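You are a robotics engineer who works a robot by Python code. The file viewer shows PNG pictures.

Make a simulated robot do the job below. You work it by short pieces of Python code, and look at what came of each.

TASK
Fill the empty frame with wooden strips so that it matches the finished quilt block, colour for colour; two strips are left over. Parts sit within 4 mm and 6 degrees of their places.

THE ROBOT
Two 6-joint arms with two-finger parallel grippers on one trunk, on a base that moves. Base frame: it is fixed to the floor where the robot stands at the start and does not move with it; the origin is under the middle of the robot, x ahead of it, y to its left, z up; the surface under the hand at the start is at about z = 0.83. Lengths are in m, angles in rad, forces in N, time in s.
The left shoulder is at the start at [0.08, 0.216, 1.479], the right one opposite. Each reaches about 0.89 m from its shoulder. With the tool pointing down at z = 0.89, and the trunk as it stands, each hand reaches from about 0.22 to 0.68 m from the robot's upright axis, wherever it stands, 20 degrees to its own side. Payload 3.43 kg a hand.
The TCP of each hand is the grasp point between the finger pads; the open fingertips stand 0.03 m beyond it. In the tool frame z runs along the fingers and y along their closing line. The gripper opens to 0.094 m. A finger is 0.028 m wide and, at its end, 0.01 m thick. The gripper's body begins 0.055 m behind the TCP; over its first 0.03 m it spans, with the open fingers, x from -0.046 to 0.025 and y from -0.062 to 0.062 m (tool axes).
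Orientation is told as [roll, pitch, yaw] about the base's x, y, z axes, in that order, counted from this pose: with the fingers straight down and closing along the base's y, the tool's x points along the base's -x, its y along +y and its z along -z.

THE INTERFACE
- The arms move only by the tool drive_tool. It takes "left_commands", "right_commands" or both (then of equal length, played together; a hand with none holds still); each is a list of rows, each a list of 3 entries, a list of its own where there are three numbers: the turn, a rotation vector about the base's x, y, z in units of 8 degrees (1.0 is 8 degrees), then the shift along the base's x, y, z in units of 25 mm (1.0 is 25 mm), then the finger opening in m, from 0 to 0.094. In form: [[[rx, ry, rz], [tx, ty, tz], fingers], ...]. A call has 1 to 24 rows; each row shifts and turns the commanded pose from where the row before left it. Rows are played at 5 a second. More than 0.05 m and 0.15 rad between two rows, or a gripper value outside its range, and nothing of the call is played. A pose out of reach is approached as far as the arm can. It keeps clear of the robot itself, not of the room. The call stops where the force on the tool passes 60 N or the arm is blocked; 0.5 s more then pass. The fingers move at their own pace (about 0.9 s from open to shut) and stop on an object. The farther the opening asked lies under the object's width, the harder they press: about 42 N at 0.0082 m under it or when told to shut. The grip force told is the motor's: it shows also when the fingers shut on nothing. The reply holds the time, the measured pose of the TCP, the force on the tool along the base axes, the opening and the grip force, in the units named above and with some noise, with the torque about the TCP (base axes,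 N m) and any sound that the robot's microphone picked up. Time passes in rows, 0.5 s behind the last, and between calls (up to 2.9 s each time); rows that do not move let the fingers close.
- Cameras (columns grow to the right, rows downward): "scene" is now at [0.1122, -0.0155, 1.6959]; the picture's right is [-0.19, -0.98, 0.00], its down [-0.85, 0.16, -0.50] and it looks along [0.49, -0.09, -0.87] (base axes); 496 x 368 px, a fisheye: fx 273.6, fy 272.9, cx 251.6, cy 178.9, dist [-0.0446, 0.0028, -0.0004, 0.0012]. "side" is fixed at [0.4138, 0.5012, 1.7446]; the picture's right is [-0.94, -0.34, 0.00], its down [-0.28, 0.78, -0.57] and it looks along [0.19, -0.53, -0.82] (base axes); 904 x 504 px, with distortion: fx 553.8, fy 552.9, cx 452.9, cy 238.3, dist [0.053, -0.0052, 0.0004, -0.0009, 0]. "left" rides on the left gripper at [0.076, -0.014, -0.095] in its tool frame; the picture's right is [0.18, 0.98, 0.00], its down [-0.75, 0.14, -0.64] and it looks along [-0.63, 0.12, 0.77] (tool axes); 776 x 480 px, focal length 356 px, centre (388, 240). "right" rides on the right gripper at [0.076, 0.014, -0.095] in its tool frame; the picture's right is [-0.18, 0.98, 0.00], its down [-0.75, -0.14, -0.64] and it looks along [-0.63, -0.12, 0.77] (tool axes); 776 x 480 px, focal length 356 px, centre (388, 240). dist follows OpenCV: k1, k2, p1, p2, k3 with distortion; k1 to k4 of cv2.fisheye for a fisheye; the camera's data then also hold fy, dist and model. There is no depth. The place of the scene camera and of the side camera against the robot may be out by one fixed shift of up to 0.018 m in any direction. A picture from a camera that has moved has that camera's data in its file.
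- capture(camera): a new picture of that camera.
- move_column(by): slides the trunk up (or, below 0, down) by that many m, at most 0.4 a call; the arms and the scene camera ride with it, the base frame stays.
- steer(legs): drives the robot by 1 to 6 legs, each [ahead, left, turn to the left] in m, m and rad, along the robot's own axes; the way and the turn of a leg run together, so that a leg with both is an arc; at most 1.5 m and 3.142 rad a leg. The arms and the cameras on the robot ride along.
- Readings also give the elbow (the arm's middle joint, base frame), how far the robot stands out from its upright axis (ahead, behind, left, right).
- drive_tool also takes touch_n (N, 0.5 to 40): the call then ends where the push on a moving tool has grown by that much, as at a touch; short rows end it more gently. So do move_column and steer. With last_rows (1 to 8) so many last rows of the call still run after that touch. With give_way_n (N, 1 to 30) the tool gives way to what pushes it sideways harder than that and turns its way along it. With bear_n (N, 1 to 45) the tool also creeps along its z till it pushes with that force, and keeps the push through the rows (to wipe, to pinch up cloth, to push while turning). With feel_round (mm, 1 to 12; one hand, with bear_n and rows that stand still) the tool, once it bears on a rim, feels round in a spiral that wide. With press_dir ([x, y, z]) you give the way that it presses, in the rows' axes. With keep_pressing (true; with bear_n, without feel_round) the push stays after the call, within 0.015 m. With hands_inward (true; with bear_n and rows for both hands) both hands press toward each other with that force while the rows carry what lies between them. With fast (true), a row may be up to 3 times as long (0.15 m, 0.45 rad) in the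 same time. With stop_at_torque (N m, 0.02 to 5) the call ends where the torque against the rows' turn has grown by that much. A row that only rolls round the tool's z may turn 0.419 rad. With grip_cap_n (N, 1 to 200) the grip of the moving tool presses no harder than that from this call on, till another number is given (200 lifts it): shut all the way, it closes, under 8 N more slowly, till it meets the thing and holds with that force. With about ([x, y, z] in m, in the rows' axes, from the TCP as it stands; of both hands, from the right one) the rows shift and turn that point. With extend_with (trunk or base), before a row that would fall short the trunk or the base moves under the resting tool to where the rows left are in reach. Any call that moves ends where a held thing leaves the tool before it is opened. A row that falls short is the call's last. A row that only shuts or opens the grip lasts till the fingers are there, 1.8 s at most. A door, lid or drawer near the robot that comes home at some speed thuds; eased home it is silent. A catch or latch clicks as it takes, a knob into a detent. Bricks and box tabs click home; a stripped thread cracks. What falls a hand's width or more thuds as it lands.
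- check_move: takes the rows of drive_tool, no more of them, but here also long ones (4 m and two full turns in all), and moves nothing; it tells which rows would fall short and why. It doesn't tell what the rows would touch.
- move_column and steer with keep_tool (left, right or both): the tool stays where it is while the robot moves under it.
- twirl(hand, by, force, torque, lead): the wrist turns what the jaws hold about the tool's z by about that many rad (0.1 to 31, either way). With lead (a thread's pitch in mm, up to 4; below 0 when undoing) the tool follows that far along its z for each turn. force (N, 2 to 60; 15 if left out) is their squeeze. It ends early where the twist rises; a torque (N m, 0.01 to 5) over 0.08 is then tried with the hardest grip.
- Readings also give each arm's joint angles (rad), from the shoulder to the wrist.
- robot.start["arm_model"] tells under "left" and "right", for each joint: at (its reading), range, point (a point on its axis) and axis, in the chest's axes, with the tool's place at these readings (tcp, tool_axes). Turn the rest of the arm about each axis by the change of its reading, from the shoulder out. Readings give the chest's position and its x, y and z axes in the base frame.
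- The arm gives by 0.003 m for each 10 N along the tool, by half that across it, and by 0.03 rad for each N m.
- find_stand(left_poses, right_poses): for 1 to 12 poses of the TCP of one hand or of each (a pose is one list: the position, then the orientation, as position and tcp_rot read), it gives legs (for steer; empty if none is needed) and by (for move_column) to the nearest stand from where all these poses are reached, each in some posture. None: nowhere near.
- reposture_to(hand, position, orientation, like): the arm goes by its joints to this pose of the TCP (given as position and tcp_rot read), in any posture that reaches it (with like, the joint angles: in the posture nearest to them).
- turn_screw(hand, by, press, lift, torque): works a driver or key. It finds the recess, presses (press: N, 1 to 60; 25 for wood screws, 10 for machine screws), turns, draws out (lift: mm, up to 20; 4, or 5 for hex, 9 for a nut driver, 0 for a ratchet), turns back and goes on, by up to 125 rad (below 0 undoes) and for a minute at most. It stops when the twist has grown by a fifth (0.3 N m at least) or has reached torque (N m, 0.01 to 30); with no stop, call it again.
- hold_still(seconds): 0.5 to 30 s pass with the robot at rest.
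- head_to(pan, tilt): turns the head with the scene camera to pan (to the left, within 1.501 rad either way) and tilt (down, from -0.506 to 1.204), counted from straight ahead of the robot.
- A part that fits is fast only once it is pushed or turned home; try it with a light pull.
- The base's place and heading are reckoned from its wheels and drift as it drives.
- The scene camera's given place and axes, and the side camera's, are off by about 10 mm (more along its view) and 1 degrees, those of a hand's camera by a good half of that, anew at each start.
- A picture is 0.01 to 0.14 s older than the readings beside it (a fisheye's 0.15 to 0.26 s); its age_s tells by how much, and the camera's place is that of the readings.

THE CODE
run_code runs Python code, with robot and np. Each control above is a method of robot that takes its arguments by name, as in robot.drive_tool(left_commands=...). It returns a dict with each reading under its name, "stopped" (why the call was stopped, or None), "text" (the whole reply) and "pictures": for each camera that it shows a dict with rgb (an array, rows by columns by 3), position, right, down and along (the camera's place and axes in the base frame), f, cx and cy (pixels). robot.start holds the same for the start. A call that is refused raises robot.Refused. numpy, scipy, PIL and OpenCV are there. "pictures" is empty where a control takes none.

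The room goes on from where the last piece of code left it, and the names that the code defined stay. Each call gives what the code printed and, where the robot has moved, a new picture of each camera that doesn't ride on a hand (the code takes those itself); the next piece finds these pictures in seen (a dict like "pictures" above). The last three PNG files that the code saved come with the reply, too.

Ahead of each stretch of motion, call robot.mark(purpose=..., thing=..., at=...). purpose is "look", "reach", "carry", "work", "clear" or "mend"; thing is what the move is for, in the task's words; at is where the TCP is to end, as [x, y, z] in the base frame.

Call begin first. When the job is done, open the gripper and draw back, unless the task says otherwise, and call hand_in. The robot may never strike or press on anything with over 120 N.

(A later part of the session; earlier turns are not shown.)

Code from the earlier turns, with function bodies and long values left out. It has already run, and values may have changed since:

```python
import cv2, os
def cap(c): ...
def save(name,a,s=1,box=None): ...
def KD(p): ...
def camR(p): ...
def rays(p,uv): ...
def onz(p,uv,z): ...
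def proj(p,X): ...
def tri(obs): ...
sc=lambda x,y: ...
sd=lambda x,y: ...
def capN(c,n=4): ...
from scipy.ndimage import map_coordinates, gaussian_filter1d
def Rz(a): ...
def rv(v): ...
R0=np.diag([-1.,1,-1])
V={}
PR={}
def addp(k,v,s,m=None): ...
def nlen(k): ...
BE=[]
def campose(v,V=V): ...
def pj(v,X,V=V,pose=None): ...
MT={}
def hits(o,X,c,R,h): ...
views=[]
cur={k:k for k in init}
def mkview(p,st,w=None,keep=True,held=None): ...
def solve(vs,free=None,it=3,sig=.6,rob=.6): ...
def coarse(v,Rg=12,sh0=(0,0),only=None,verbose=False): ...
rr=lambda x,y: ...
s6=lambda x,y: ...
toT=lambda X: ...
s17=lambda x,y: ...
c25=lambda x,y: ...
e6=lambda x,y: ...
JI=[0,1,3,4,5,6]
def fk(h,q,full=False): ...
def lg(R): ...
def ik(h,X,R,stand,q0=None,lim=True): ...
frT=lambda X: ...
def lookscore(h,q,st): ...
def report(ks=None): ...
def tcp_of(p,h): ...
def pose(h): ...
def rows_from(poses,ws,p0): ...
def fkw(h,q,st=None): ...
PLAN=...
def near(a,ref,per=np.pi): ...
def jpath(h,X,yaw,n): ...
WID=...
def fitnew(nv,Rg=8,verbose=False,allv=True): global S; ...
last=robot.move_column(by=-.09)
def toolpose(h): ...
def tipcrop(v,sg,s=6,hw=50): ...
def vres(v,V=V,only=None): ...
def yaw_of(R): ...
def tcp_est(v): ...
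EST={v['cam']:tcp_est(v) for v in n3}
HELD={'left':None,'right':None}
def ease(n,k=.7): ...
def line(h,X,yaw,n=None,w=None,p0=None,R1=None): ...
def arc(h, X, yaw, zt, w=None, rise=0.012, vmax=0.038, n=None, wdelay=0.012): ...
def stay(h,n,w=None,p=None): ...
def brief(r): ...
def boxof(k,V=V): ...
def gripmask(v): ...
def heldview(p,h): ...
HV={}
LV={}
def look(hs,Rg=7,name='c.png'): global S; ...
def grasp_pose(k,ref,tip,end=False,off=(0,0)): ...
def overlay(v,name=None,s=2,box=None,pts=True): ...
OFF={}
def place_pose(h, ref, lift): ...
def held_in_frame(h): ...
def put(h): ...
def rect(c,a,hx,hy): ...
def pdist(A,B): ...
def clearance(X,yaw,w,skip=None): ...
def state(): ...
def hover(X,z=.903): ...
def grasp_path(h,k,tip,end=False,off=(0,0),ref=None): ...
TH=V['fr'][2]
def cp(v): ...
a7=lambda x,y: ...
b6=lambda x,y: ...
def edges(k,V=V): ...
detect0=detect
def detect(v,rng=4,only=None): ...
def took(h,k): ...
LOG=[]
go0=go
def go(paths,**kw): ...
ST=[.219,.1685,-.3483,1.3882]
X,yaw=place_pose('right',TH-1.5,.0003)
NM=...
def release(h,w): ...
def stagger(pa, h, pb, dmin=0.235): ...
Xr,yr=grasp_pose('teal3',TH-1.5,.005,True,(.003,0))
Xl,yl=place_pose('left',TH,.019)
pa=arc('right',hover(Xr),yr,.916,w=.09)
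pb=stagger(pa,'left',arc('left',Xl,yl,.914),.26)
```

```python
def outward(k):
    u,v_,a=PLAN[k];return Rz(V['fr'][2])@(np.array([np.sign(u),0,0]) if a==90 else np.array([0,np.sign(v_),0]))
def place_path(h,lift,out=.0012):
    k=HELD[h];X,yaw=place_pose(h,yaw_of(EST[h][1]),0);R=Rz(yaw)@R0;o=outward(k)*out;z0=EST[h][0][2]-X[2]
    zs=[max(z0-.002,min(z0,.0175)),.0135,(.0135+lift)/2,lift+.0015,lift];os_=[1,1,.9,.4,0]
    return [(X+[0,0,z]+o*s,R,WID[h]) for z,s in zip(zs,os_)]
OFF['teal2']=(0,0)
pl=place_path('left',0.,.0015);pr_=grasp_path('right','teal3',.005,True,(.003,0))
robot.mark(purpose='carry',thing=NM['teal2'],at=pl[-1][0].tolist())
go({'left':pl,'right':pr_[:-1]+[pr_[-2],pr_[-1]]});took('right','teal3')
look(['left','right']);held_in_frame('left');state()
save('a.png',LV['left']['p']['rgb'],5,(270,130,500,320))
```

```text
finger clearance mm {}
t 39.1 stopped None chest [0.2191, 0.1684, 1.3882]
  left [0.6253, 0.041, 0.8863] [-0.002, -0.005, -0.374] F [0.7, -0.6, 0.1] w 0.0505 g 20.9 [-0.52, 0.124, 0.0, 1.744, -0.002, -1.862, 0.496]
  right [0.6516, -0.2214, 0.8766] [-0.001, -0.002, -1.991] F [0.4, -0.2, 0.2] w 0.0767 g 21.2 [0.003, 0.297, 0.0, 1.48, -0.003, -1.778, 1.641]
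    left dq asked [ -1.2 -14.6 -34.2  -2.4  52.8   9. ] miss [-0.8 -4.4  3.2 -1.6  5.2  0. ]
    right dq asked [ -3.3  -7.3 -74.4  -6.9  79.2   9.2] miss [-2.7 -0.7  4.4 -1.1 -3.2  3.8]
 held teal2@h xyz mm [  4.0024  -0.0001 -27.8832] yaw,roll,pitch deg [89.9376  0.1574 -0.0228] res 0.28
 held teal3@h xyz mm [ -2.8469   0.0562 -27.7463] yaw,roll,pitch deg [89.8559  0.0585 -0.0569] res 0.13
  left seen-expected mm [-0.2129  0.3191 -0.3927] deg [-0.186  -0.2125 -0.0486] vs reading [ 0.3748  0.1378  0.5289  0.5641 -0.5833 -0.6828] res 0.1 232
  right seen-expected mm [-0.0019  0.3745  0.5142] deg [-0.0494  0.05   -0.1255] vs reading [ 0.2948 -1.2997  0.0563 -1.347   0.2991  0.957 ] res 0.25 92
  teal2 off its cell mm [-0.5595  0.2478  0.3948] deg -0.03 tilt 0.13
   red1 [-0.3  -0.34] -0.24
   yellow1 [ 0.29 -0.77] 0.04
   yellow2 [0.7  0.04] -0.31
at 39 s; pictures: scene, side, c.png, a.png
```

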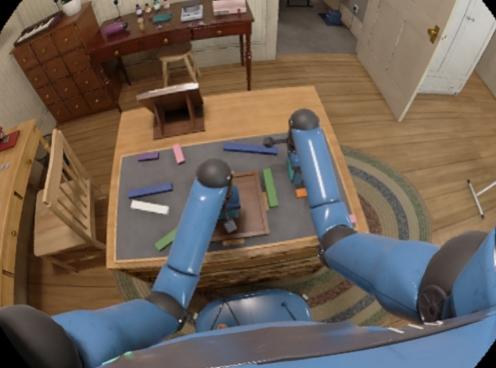

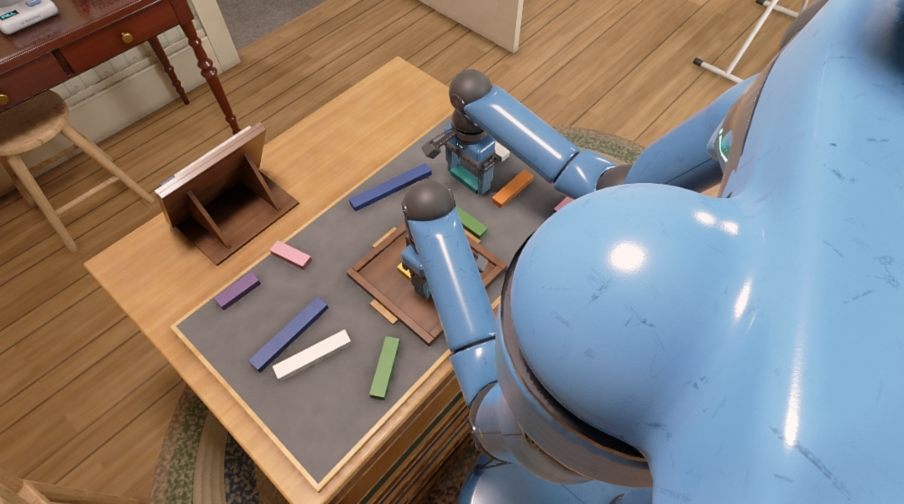

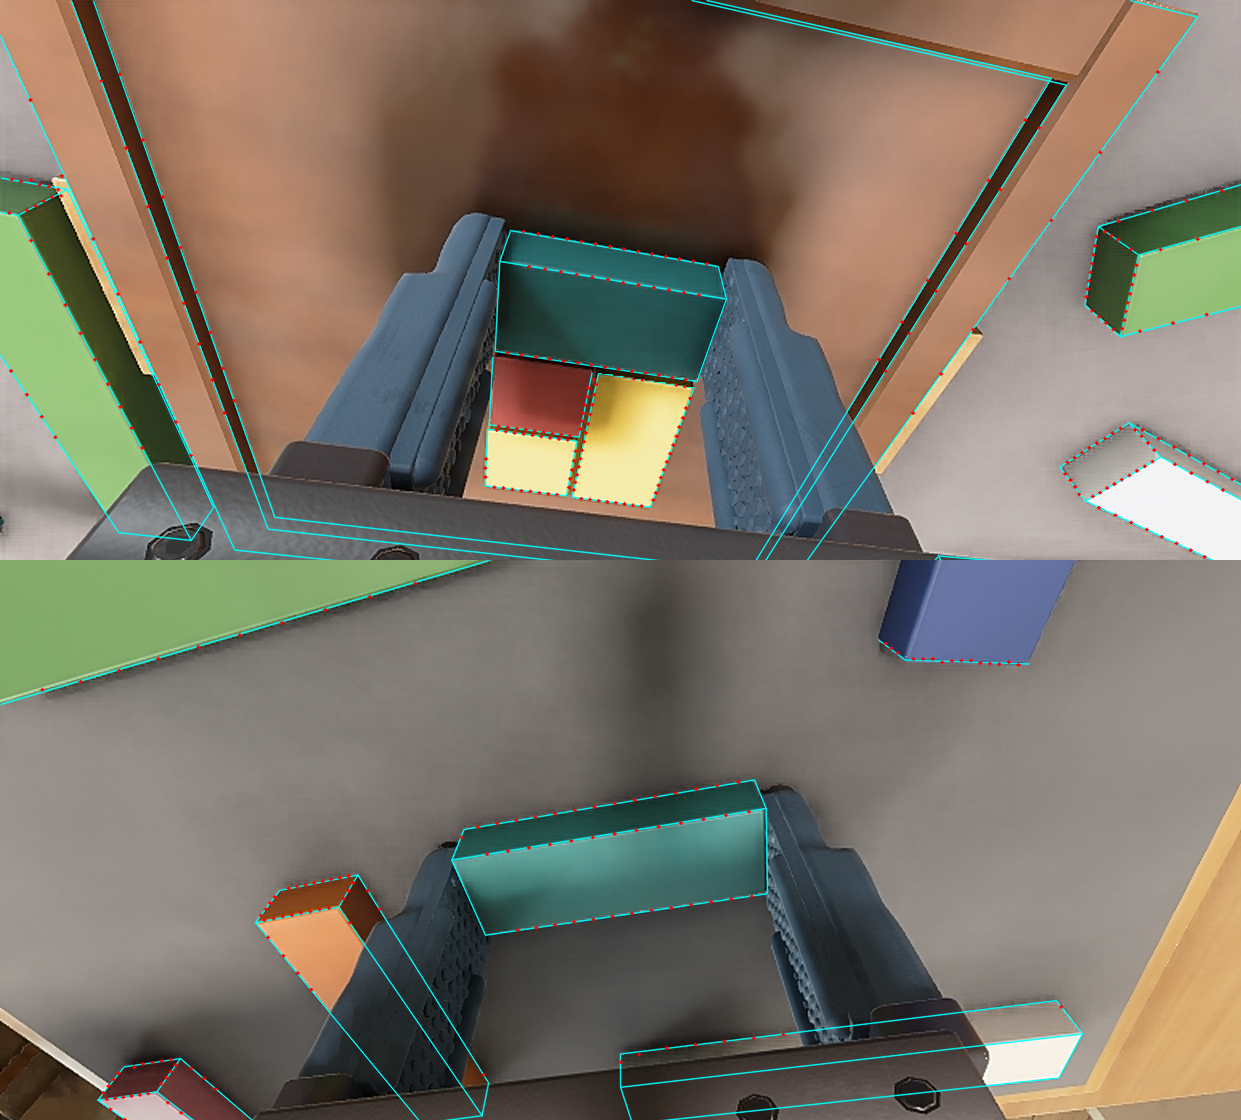

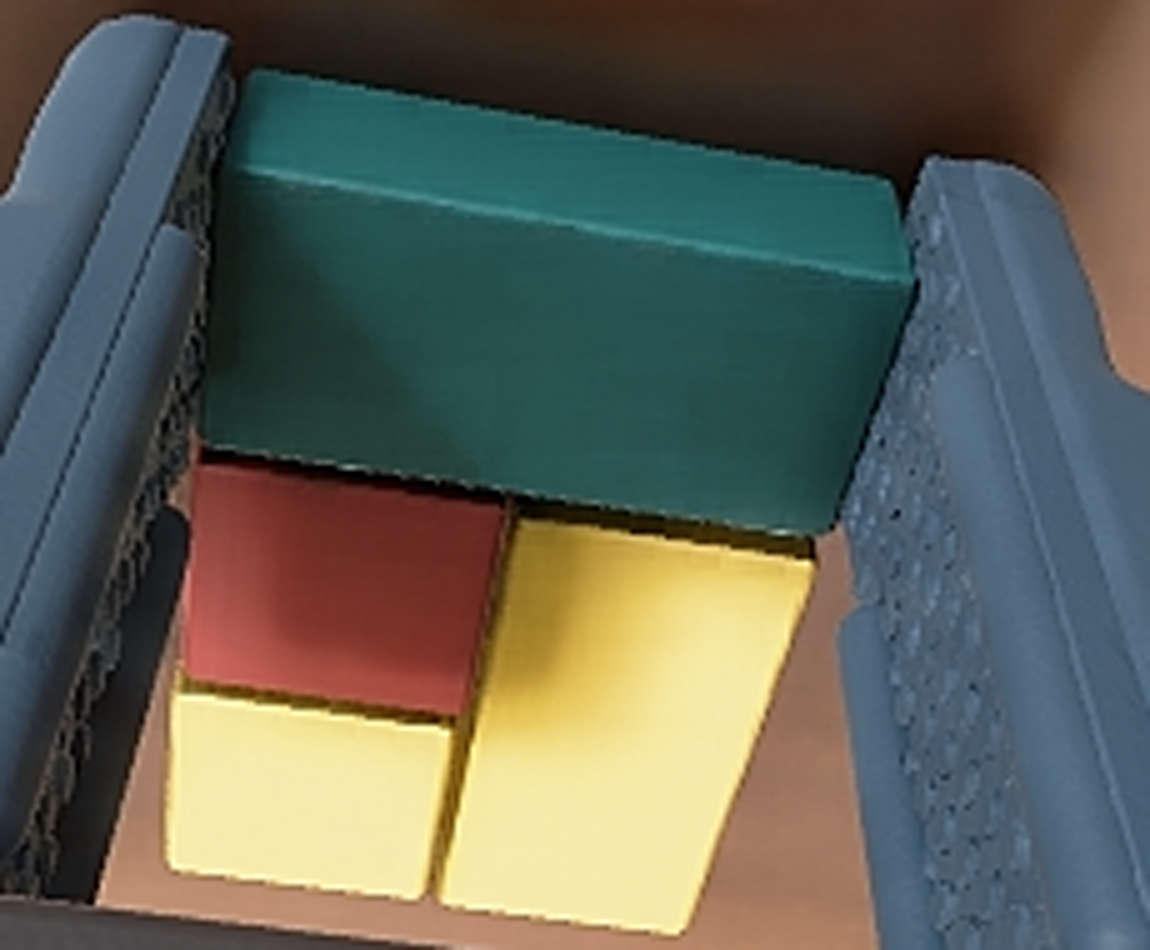

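```python
def swap(h,wopen,nxt,ref,w,tip,end,off,pref,hz=.903,zt=.916):
    # h lets go and reaches for nxt; the other hand brings what it holds
    o='left' if h=='right' else 'right'
    X,y=grasp_pose(nxt,ref,tip,end,off);clearance(X,y,w,nxt);Xo,yo=place_pose(o,pref,.020);print(toT(X),toT(Xo),np.degrees([y-TH,yo-TH]))
    if HELD[h]: release(h,wopen)
    pa=arc(h,hover(X,hz),y,zt,w=w);pb=stagger(pa,o,arc(o,Xo,yo,max(.914,Xo[2]+.003)),.26)
    robot.mark(purpose='carry',thing=NM[HELD[o]],at=place_pose(o,yo,0)[0].tolist())
    go({h:pa,o:pb});look(['left','right']);held_in_frame(o);state()
OFF['teal3']=(0,-.0015)
swap('left',.062,'pink3',TH-1.3,.09,.005,True,(.003,0),TH-1.5)
```

```text
finger clearance mm {}
[0.2163 0.1453 0.8752] [ 0.0005 -0.0304  0.9052] [-75.7332 -89.843 ]
  teal2 off its cell mm [-0.5595  0.2478  0.3948] deg -0.03 tilt 0.13
t 39.9 stopped None chest [0.2191, 0.1683, 1.3882]
  left [0.6257, 0.0407, 0.8868] [-0.002, -0.005, -0.374] F [0.2, -0.1, -0.4] w 0.0617 g 0.0 [-0.52, 0.126, 0.0, 1.744, -0.002, -1.864, 0.494]
  right [0.6517, -0.2214, 0.8766] [-0.001, -0.002, -1.991] F [0.8, -0.6, 0.7] w 0.0767 g 20.9 [0.003, 0.297, 0.0, 1.48, -0.003, -1.778, 1.641]
  delay 4 min distance 0.262
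t 43.1 stopped None chest [0.2189, 0.1682, 1.3882]
  left [0.9025, 0.0724, 0.9035] [-0.001, 0.004, -1.697] F [0.7, 0.7, 0.5] w 0.0896 g 0.0 [-0.12, 0.794, 0.0, 0.726, -0.003, -1.524, -1.227]
  right [0.6353, -0.0131, 0.9061] [-0.001, -0.001, -1.945] F [0.5, -0.4, -0.5] w 0.0767 g 20.8 [-0.468, 0.197, 0.0, 1.712, -0.002, -1.911, 2.063]
    left dq asked [  401.1   663.1 -1004.      0.7   336.  -1723.5] miss [ -1.1   4.9 -14.   -1.7   4.    2.5]
    right dq asked [-471.9 -102.1  235.3    1.3 -132.6  420.8] miss [ 0.9  2.1 -3.3 -0.3 -0.4  1.2]
 held teal3@h xyz mm [ -2.8455  -0.0424 -27.6818] yaw,roll,pitch deg [89.8798  0.0835 -0.027 ] res 0.16
  left seen-expected mm [0.8948 0.2294 0.1475] deg [ 0.3117  0.0231 -0.0278] vs reading [-0.0653  0.1987 -0.0697  0.2413  0.4073 -0.9308] res 0.19 68
  right seen-expected mm [ 0.0878 -0.7198 -0.1521] deg [-0.0787  0.0583 -0.1183] vs reading [-0.6155 -0.6849 -0.9136  1.042  -0.7973  0.1769] res 0.17 252
  teal3 off its cell mm [ 0.4682 -2.2465 19.5713] deg -0.09 tilt 0.01
   red1 [-0.24 -0.28] -0.22
   yellow1 [ 0.32 -0.72] 0.02
   yellow2 [ 0.58 -0.01] -0.18
   teal2 [1.26 0.11] -1.17
at 43 s; pictures: scene, side, c.png
```

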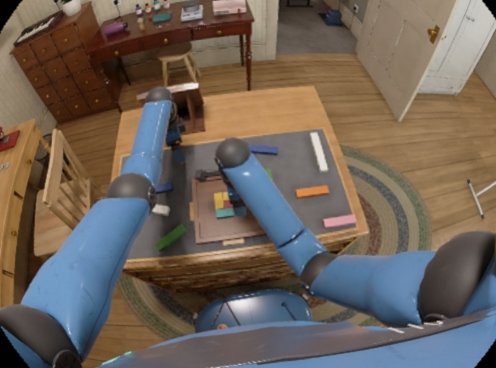

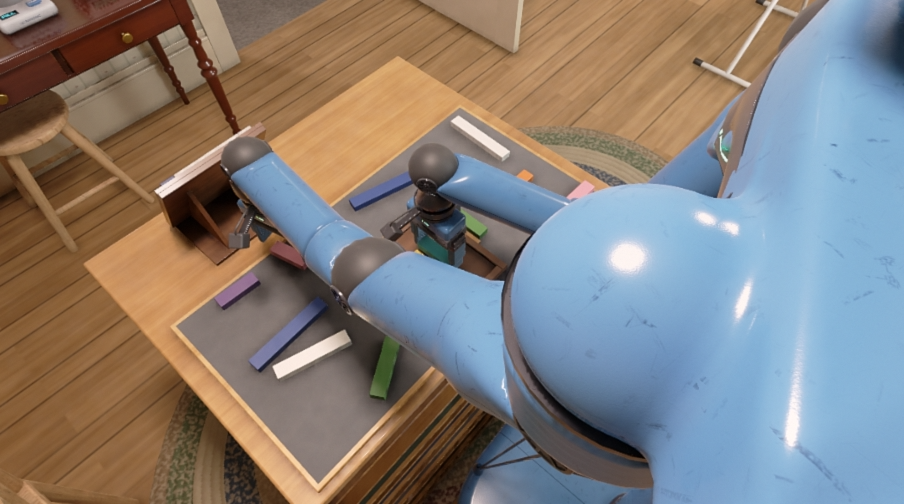

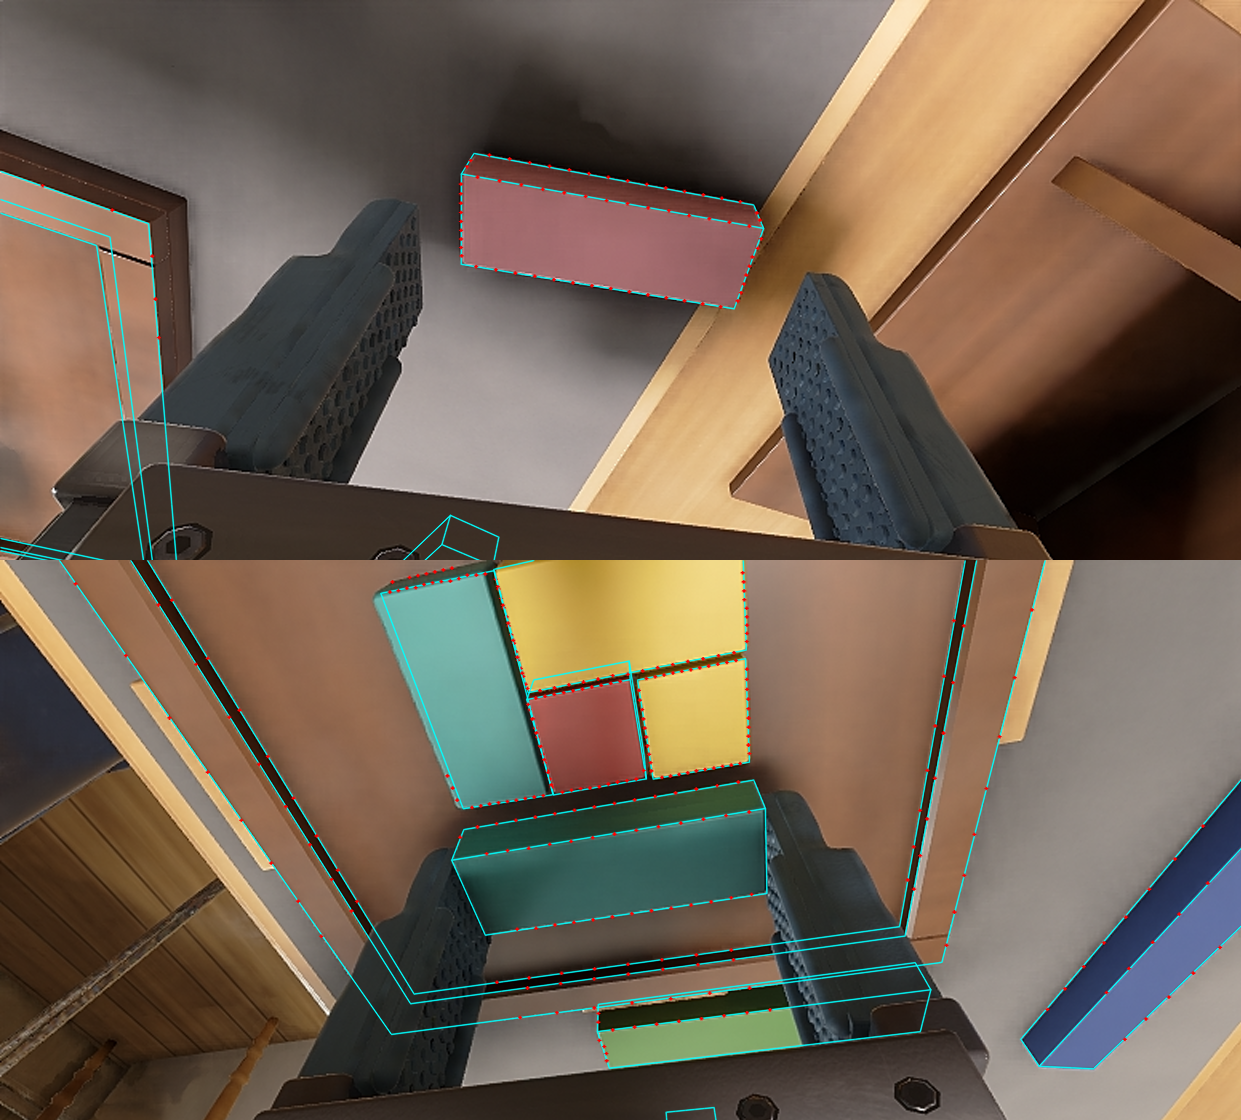

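```python
def detect0(v,rng=4,only=None):
    img=v['p']['rgb'].astype(np.float32);H,W=img.shape[:2];o,Rc=campose(v);m=gripmask(v)
    if 'xmask' in v: m=m|v['xmask']
    for k in v['objs']+['fr']:
        if only and k not in only: continue
        v['obs'].pop(k,None)
        if k in v.get('skip',()): continue
        A,B=edges(k);out=[]
        for e in range(len(A)):
            mid=(A[e]+B[e])/2;dv=(o-mid);dv/=np.linalg.norm(dv);wt=1.;r_=rng;ty='f'
            if k!='fr':
                c,R,h=boxof(k);f1=R@BE[e][2]@dv;f2=R@BE[e][3]@dv;ty=BE[e][4]
                if max(f1,f2)<=0 or (ty!='t' and v.get('toponly')): continue
                if ty in 'tb' and f1>0:
                    q=pj(v,[mid,mid+[0,0,2*h[2]*(1 if ty=='b' else -1)],mid+(B[e]-A[e])*.01]);tt=q[2]-q[0];tt/=np.linalg.norm(tt)+1e-12;dd=q[1]-q[0];wp=abs(tt[0]*dd[1]-tt[1]*dd[0])
                    if wp<2.5:
                        if ty=='b': continue
                        wt=.4
                    elif ty=='b': r_=min(rng,max(1.5,wp*.6))
                if ty=='b': wt=.3
                if ty=='v': wt=.6
            else:
                n=mid-np.r_[V['fr'][:2],mid[2]];n/=np.linalg.norm(n);f=n@dv
                wall=(f<0) if (e<4 or e>=8) else (f>0)
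                if (e>=8 or e<4) and not wall: continue
                wt=.5 if wall else .8
                if wall: r_=min(rng,2.5)
            # the part of the edge that is in the picture
            t0=np.linspace(0,1,121);X=A[e]+t0[:,None]*(B[e]-A[e]);u=pj(v,X)
            ok=(((X-o)@Rc)[:,2]>.02)&(u[:,0]>5)&(u[:,0]<W-6)&(u[:,1]>5)&(u[:,1]<H-6)
            if ok.sum()<2: continue
            t0=t0[ok];u=u[ok];cl=np.r_[0,np.cumsum(np.linalg.norm(np.diff(u,axis=0),axis=1))];L=cl[-1]
            if L<5: continue
            n=int(np.clip(L/7,1,22));mg=min(3,.45*L);ts=np.interp(mg+(L-2*mg)*(np.arange(n)+.5)/n,cl,t0)
            X=A[e]+ts[:,None]*(B[e]-A[e]);u=pj(v,X);tg=pj(v,X+(B[e]-A[e])*.002)-u;tg/=np.linalg.norm(tg,axis=1,keepdims=True);nr=np.c_[-tg[:,1],tg[:,0]]
            if ty=='t': nr*=np.sign(((pj(v,X+R@BE[e][2]*.001)-u)*nr).sum(1))[:,None]
            ok=m[u[:,1].astype(int),u[:,0].astype(int)]==0
            for k2 in v['objs']:
                if k2!=k:
                    c2,R2,h2=boxof(k2)
                    if np.linalg.norm(c2-mid)<.25: ok&=~hits(o,X,c2,R2,h2+([.0002,.0002,-.0004] if ty=='t' else .0015))
            if ty in 'bv':
                for i in range(4):
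                    Rr=Rz(V['fr'][2]+i*np.pi/2);i_,o_,fh,rh=V['frd']
                    ok&=~hits(o,X,np.r_[V['fr'][:2],V['zm'][0]+rh/2]+Rr@[(i_+o_)/2,0,0],Rr,np.array([(o_-i_)/2,o_,rh/2])+.001)
            s=np.arange(-r_-2,r_+2.01,.25);al=np.arange(-2,2.1,1.)
            for i in np.where(ok)[0]:
                G=u[i]+s[:,None,None]*nr[i]+al[None,:,None]*tg[i]
                pr=cv2.remap(img,G[...,0].astype(np.float32),G[...,1].astype(np.float32),cv2.INTER_LINEAR).mean(1)
                g=np.linalg.norm(gaussian_filter1d(pr,2.,axis=0,order=1,mode='nearest'),axis=1)*4
                pk=np.where((g[1:-1]>g[:-2])&(g[1:-1]>=g[2:])&(abs(s[1:-1])<=r_))[0]+1
                if not len(pk): continue
                j=pk[np.argmax(g[pk]>=.5*g[pk].max())] if ty=='t' else pk[np.argmax((g*np.exp(-.5*(s/(r_*1.2))**2))[pk])]
                if g[j]<5: continue
                dj=.5*(g[j-1]-g[j+1])/(g[j-1]-2*g[j]+g[j+1]);q=u[i]+(s[j]+dj*.25)*nr[i]
                out.append([e,ts[i],*q,*nr[i],wt*min(1,g[j]/15)])
        if out: v['obs'][k]=np.array(out)
V['teal2@f'][:]=PR['teal2@f'][0]
for r_ in (3,2):
    for v in views:
        if 'tips' not in v: detect(v,r_ if v['cam'] in MT else 1.5)
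    S=solve(views,rob=.5)
report();state()
for h in MT: EST[h]=tcp_est(LV[h])
held_in_frame('right');overlay(LV['right'],'c.png',3,(200,0,600,300))
```

```text
c_scene [-0.0169 -0.0101 -0.0024 -0.0065 -0.0012  0.0166] [0.0072 0.0073 0.0034 0.0071 0.0069 0.0033]
c_side [-0.0064 -0.0125 -0.0101  0.0097 -0.0036  0.0129] [0.0045 0.0037 0.0022 0.0041 0.005  0.0021]
c_left [-0.0059 -0.0084 -0.0025  0.0039  0.0003  0.0068] [0.0009 0.0007 0.0006 0.0001 0.0002 0.0004]
c_right [-0.0205  0.0051  0.0027  0.0004 -0.0035 -0.0091] [0.0005 0.0005 0.0006 0.0001 0.0002 0.0004]
dim [0.026  0.0013 0.015 ] [0.     0.     0.0001]
zm [0.8403] [0.0004]
fr [ 0.6469  0.0166 -0.3741] [0.0002 0.0002 0.0007]
frd [0.0912 0.1052 0.0099 0.0165] [0.0001 0.0001 0.0001 0.0001]
red1 [ 0.6467  0.0164 -0.3735] [0.0002 0.0002 0.0043]
st0 [0.0032 0.0047 0.002 ] [0.0005 0.0005 0.001 ]
   red1 [-0.12 -0.27] 0.03
   yellow1 [ 0.4  -0.71] 0.13
   yellow2 [ 0.61 -0.03] -0.18
   teal2 [-0.47  0.03] -0.5
  teal3 off its cell mm [ 0.6592 -2.1568 19.7085] deg -0.11 tilt 0.04
at 43 s; pictures: c.png
```

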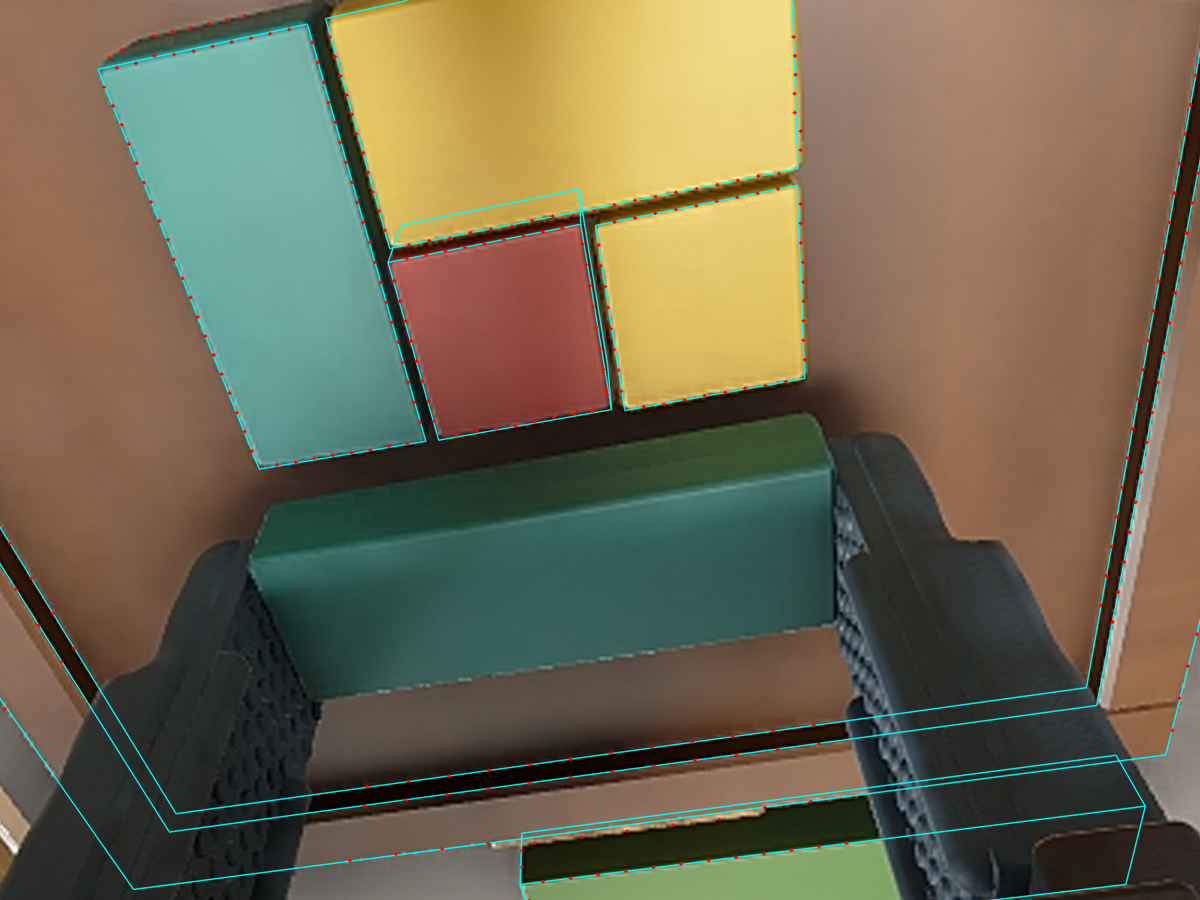

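```python
def lower_and_grip(h,lift,out,nxt=None,tip=.005,end=False,off=(0,0)):
    o='left' if h=='right' else 'right';ps={h:place_path(h,lift,out)}
    if nxt: g=grasp_path(o,nxt,tip,end,off);ps[o]=g[:-1]+[g[-2],g[-1]]
    robot.mark(purpose='carry',thing=NM[HELD[h]],at=ps[h][-1][0].tolist())
    go(ps)
    if nxt: took(o,nxt)
    look(['left','right'] if nxt else [h],Rg=6);held_in_frame(h);state()
OFF['teal3']=(0,0)
lower_and_grip('right',0.,.002,'pink3',.005,True,(.003,0))
```

```text
finger clearance mm {}
t 45.1 stopped None chest [0.2192, 0.1684, 1.3882]
  left [0.9026, 0.0728, 0.8757] [-0.001, -0.004, -1.69] F [-0.4, -1.1, 0.2] w 0.0768 g 21.1 [-0.119, 0.831, 0.0, 0.565, 0.003, -1.396, -1.223]
  right [0.6352, -0.0105, 0.8858] [-0.001, -0.001, -1.945] F [0.7, -0.6, -0.8] w 0.0767 g 21.0 [-0.471, 0.185, 0.0, 1.665, -0.002, -1.852, 2.068]
    right dq asked [ -4.7 -10.2 -49.2   1.2  61.1   3.2] miss [ 1.7 -1.8  2.2 -1.2 -2.1  1.8]
    left dq asked [   0.2   30.  -147.4    4.7  120.6    0.7] miss [  0.8   7.  -13.6   1.3   7.4   3.3]
 held pink3@h xyz mm [ -2.7056  -0.     -27.1959] yaw,roll,pitch deg [89.9576  0.0627 -0.0054] res 0.14
 held teal3@h xyz mm [ -2.6746   0.0001 -27.8049] yaw,roll,pitch deg [89.8994  0.0328 -0.0352] res 0.1
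  left seen-expected mm [ 0.7405  0.0312 -1.0375] deg [-0.07    0.0383  0.2661] vs reading [-0.0232  0.3395  0.1373 -0.2802 -0.2089  0.4398] res 0.03 11
  right seen-expected mm [-0.4618 -0.0367  0.3805] deg [-0.0642  0.1004 -0.1247] vs reading [-0.6547 -0.2276 -0.5861 -0.4519 -0.2317 -0.9267] res 0.12 362
  teal3 off its cell mm [-0.448 -0.424  0.395] deg -0.11 tilt 0.07
   red1 [-0.1  -0.24] 0.05
   yellow1 [ 0.39 -0.67] 0.16
   yellow2 [ 0.61 -0.1 ] -0.14
   teal2 [-0.44 -0.06] -0.43
at 45 s; pictures: scene, side, c.png
```

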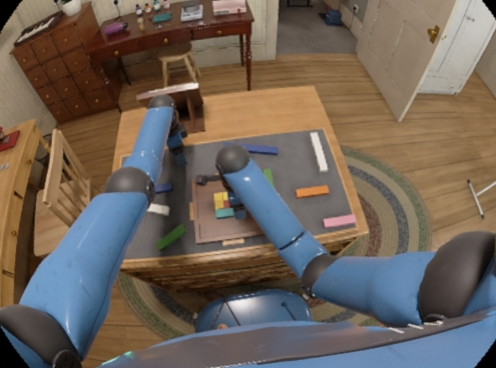

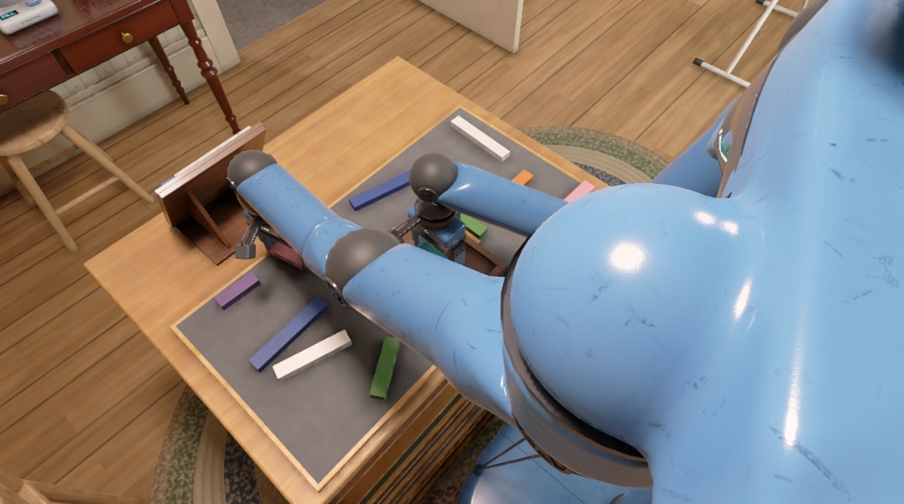

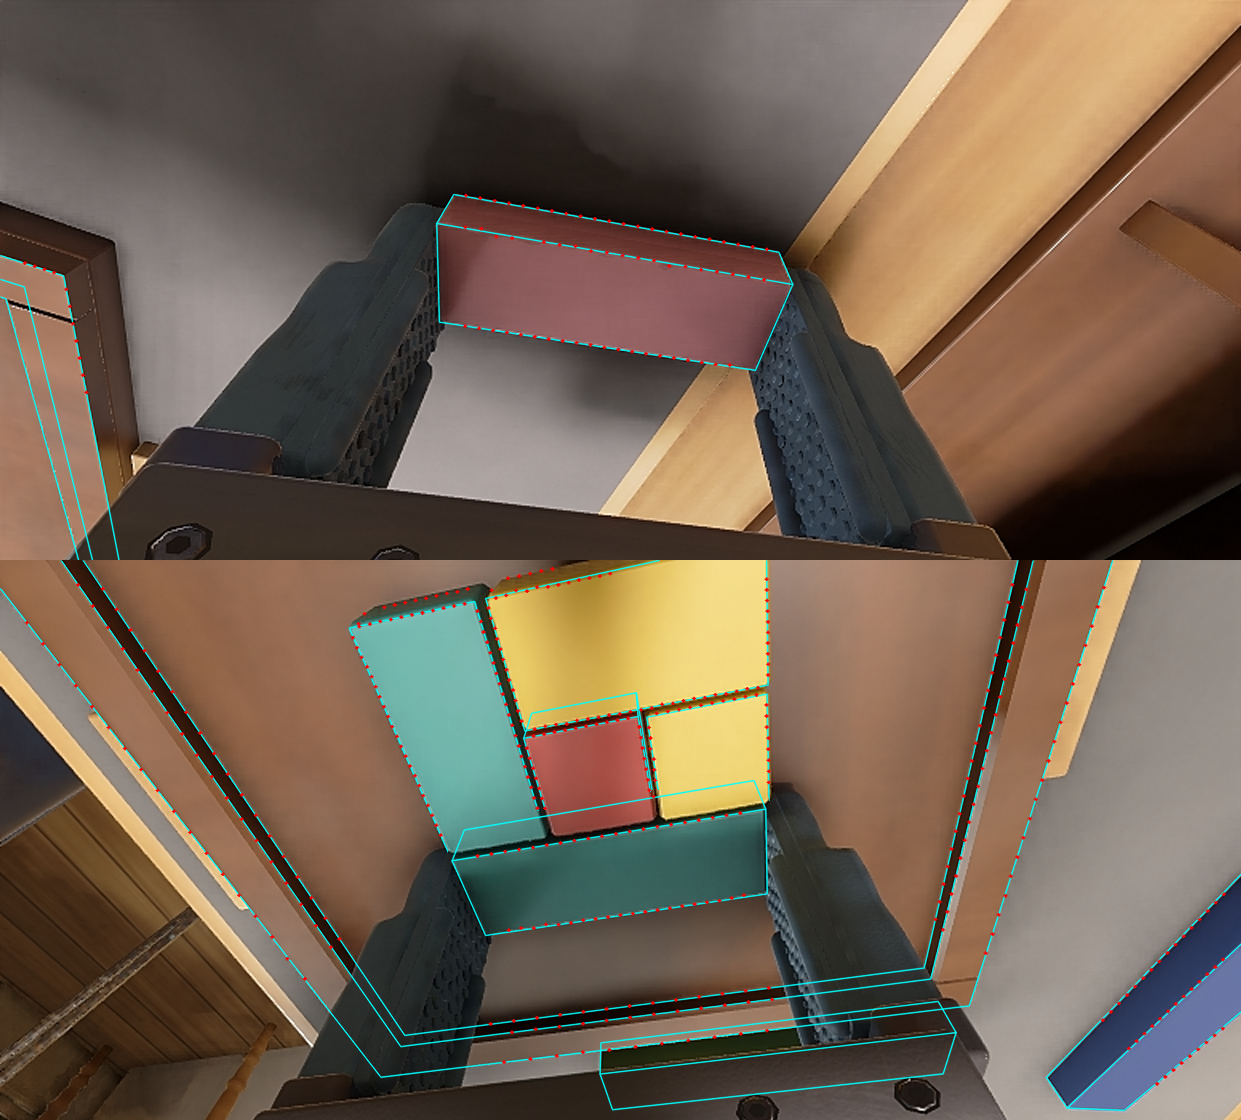

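```python
OFF['pink3']=(.0015,0)
swap('right',.088,'pink4',TH-1.5,.04,.0105,False,(0,0),TH,hz=.898,zt=.914)
```

```text
finger clearance mm {}
[-0.105  -0.3201  0.8806] [0.0565 0.     0.9047] [-91.5445   0.0518]
  teal3 off its cell mm [-0.448 -0.424  0.395] deg -0.11 tilt 0.07
t 46.2 stopped None chest [0.2191, 0.1684, 1.3882]
  left [0.9026, 0.0728, 0.8758] [-0.001, -0.004, -1.69] F [-0.5, -0.3, -0.2] w 0.0766 g 20.9 [-0.119, 0.831, 0.0, 0.565, 0.003, -1.395, -1.223]
  right [0.6349, -0.0101, 0.8859] [-0.001, -0.001, -1.945] F [0.7, 0.1, -0.2] w 0.0878 g 0.1 [-0.473, 0.185, 0.0, 1.665, -0.002, -1.854, 2.068]
  delay 0 min distance 0.278
t 49.5 stopped None chest [0.2193, 0.1684, 1.3882]
  left [0.6988, -0.0048, 0.9074] [0.003, 0.001, -0.377] F [-0.7, 0.8, -0.1] w 0.0766 g 20.7 [-0.463, 0.368, 0.0, 1.471, -0.002, -1.84, 0.433]
  right [0.431, -0.2418, 0.8995] [-0.001, -0.003, -1.97] F [-0.3, 0.7, 0.0] w 0.0404 g 0.0 [0.356, -0.194, 0.0, 2.126, -0.002, -1.932, 1.264]
    right dq asked [ 831.6 -374.8  457.9    0.7  -81.3 -804.5] miss [-2.6 -4.2  3.1 -0.7  3.3  0.5]
    left dq asked [-339.8 -464.6  903.1   -1.3 -438.4 1657.4] miss [-4.2  1.6  2.9 -3.7 -6.6 -1.4]
 held pink3@h xyz mm [ -2.1109  -0.     -27.8484] yaw,roll,pitch deg [89.9327  0.1858 -0.0337] res 0.29
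  left seen-expected mm [-1.0674 -1.1093  2.448 ] deg [ 0.1258 -0.0827 -0.1997] vs reading [-0.4758  0.1531 -0.4846  0.5523  0.7443  0.3418] res 0.12 409
  right seen-expected mm [0.1131 1.0343 0.1855] deg [0.0348 0.0632 0.1648] vs reading [-0.477   1.0508  0.0906  0.701  -0.5943 -0.6474] res 0.14 123
  pink3 off its cell mm [ 1.5361 -1.3085 21.8505] deg -0.21 tilt 0.24
   red1 [-0.14 -0.25] -0.07
   yellow1 [ 0.42 -0.62] 0.07
   yellow2 [ 0.65 -0.06] -0.09
   teal2 [-0.41 -0.04] -0.44
   teal3 [-0.35 -0.74] 0.98
at 49 s; pictures: scene, side, c.png
```

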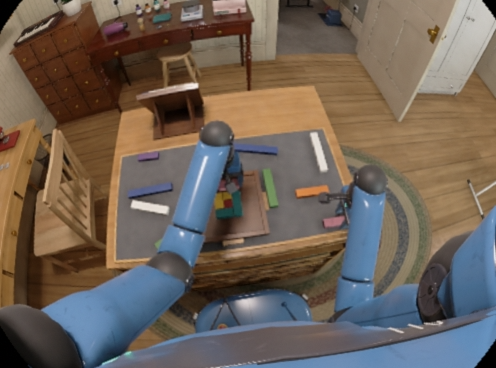

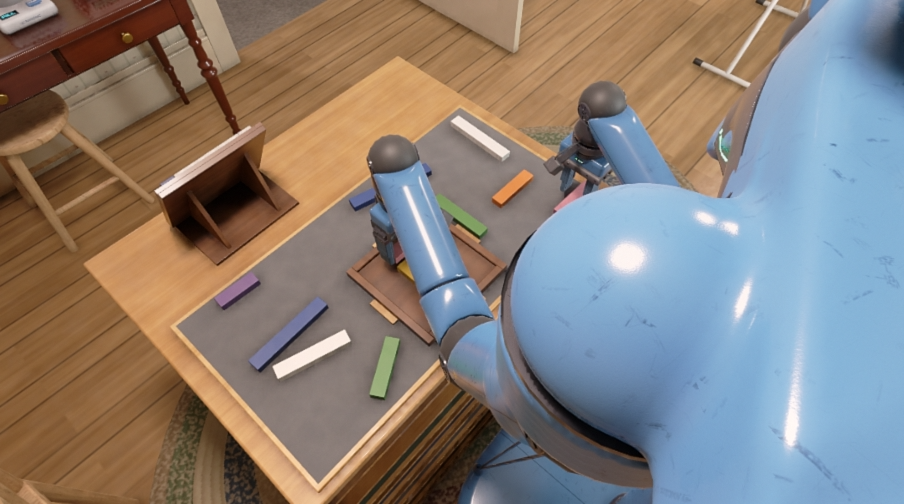

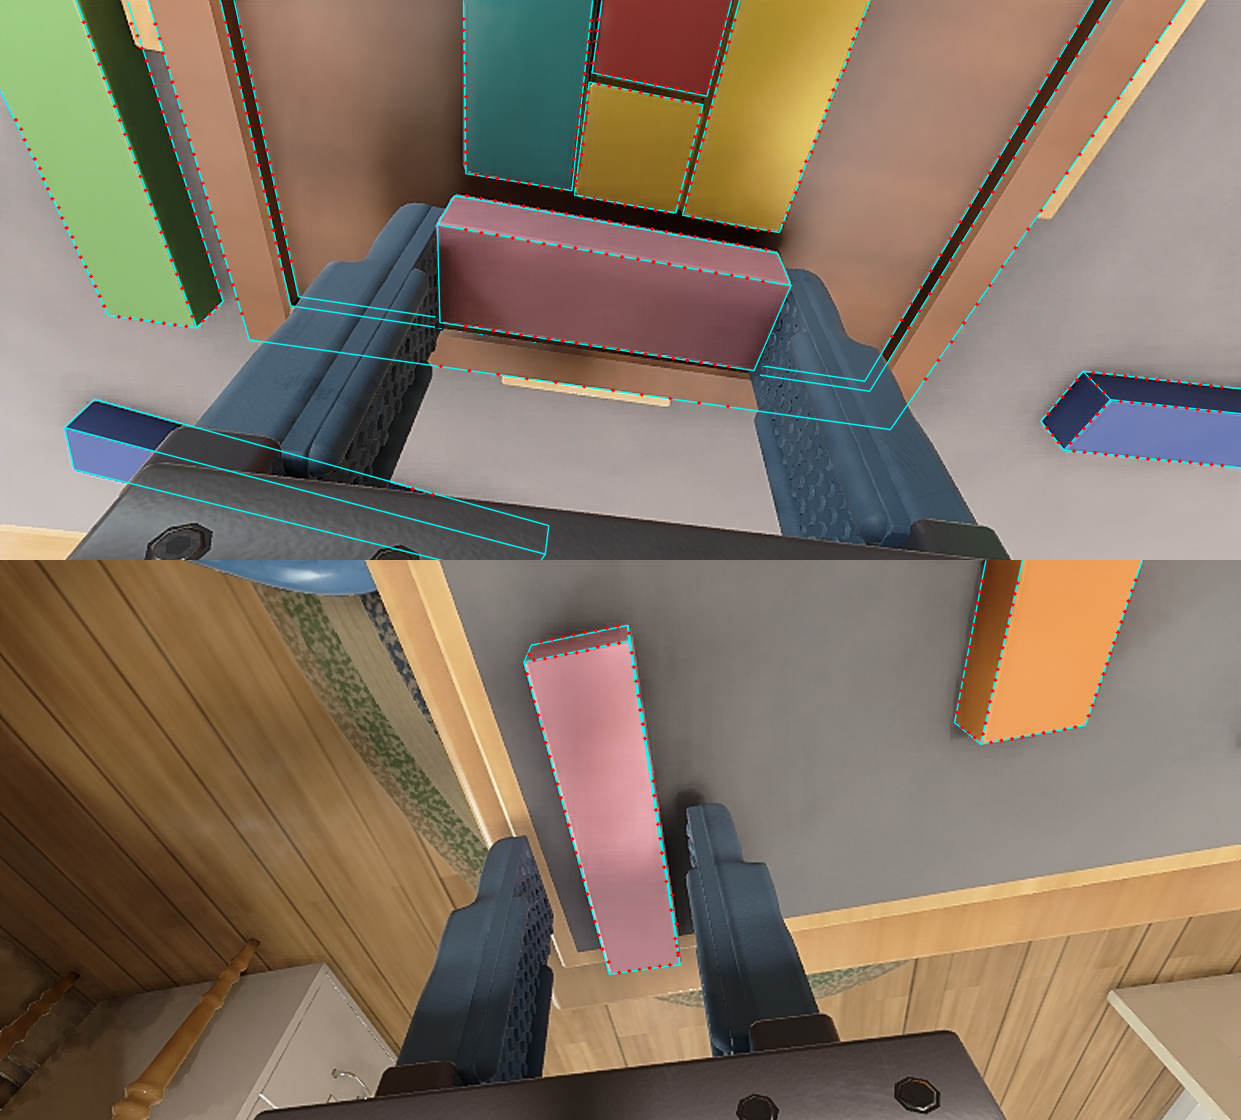

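```python
OFF['pink3']=(-.0002,0)
lower_and_grip('left',-.0003,.002,'pink4',.0107,False,(0,0))
```

```text
finger clearance mm {}
t 51.7 stopped None chest [0.219, 0.1683, 1.3882]
  left [0.6979, -0.0013, 0.8845] [-0.007, 0.003, -0.371] F [0.2, -0.8, 0.9] w 0.0766 g 21.2 [-0.457, 0.353, 0.0, 1.424, 0.007, -1.775, 0.436]
  right [0.4317, -0.2438, 0.8805] [-0.001, -0.003, -1.97] F [-0.3, -0.7, 0.4] w 0.0247 g 17.9 [0.361, -0.199, 0.0, 2.075, -0.002, -1.874, 1.26]
    left dq asked [  2.2 -14.4 -48.1   2.7  63.1   2.2] miss [ 3.8 -0.6  1.1  6.3  1.9  0.8]
    right dq asked [  3.4 -10.2 -46.9   0.3  58.3  -0.3] miss [ 1.6  5.2 -4.1 -0.3 -0.3 -3.7]
 held pink3@h xyz mm [ -2.5092  -0.0001 -27.5297] yaw,roll,pitch deg [89.8977  0.0146 -0.01  ] res 0.13
 held pink4@h xyz mm [ -0.8467  -0.2817 -33.1177] yaw,roll,pitch deg [180.0938  -0.0133  -0.1659] res 0.27
  left seen-expected mm [0.505  0.2542 0.1631] deg [-0.2564  0.2687  0.1989] vs reading [ 1.4065 -0.1318  1.246   0.4967  0.2246 -0.9863] res 0.12 389
  right seen-expected mm [ 0.3881 -1.1029 -0.241 ] deg [ 0.0972 -0.0112  0.1277] vs reading [ 0.0507  0.4657 -0.0624  0.4518 -0.3553 -0.0902] res 0.11 62
  pink3 off its cell mm [-0.3229  0.2505  0.1652] deg 0.18 tilt 0.37
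   red1 [-0.15 -0.27] -0.13
   yellow1 [ 0.37 -0.58] 0.02
   yellow2 [ 0.62 -0.03] -0.07
   teal2 [-0.43 -0.03] -0.43
   teal3 [-0.38 -0.58] 0.03
at 52 s; pictures: scene, side, c.png
```

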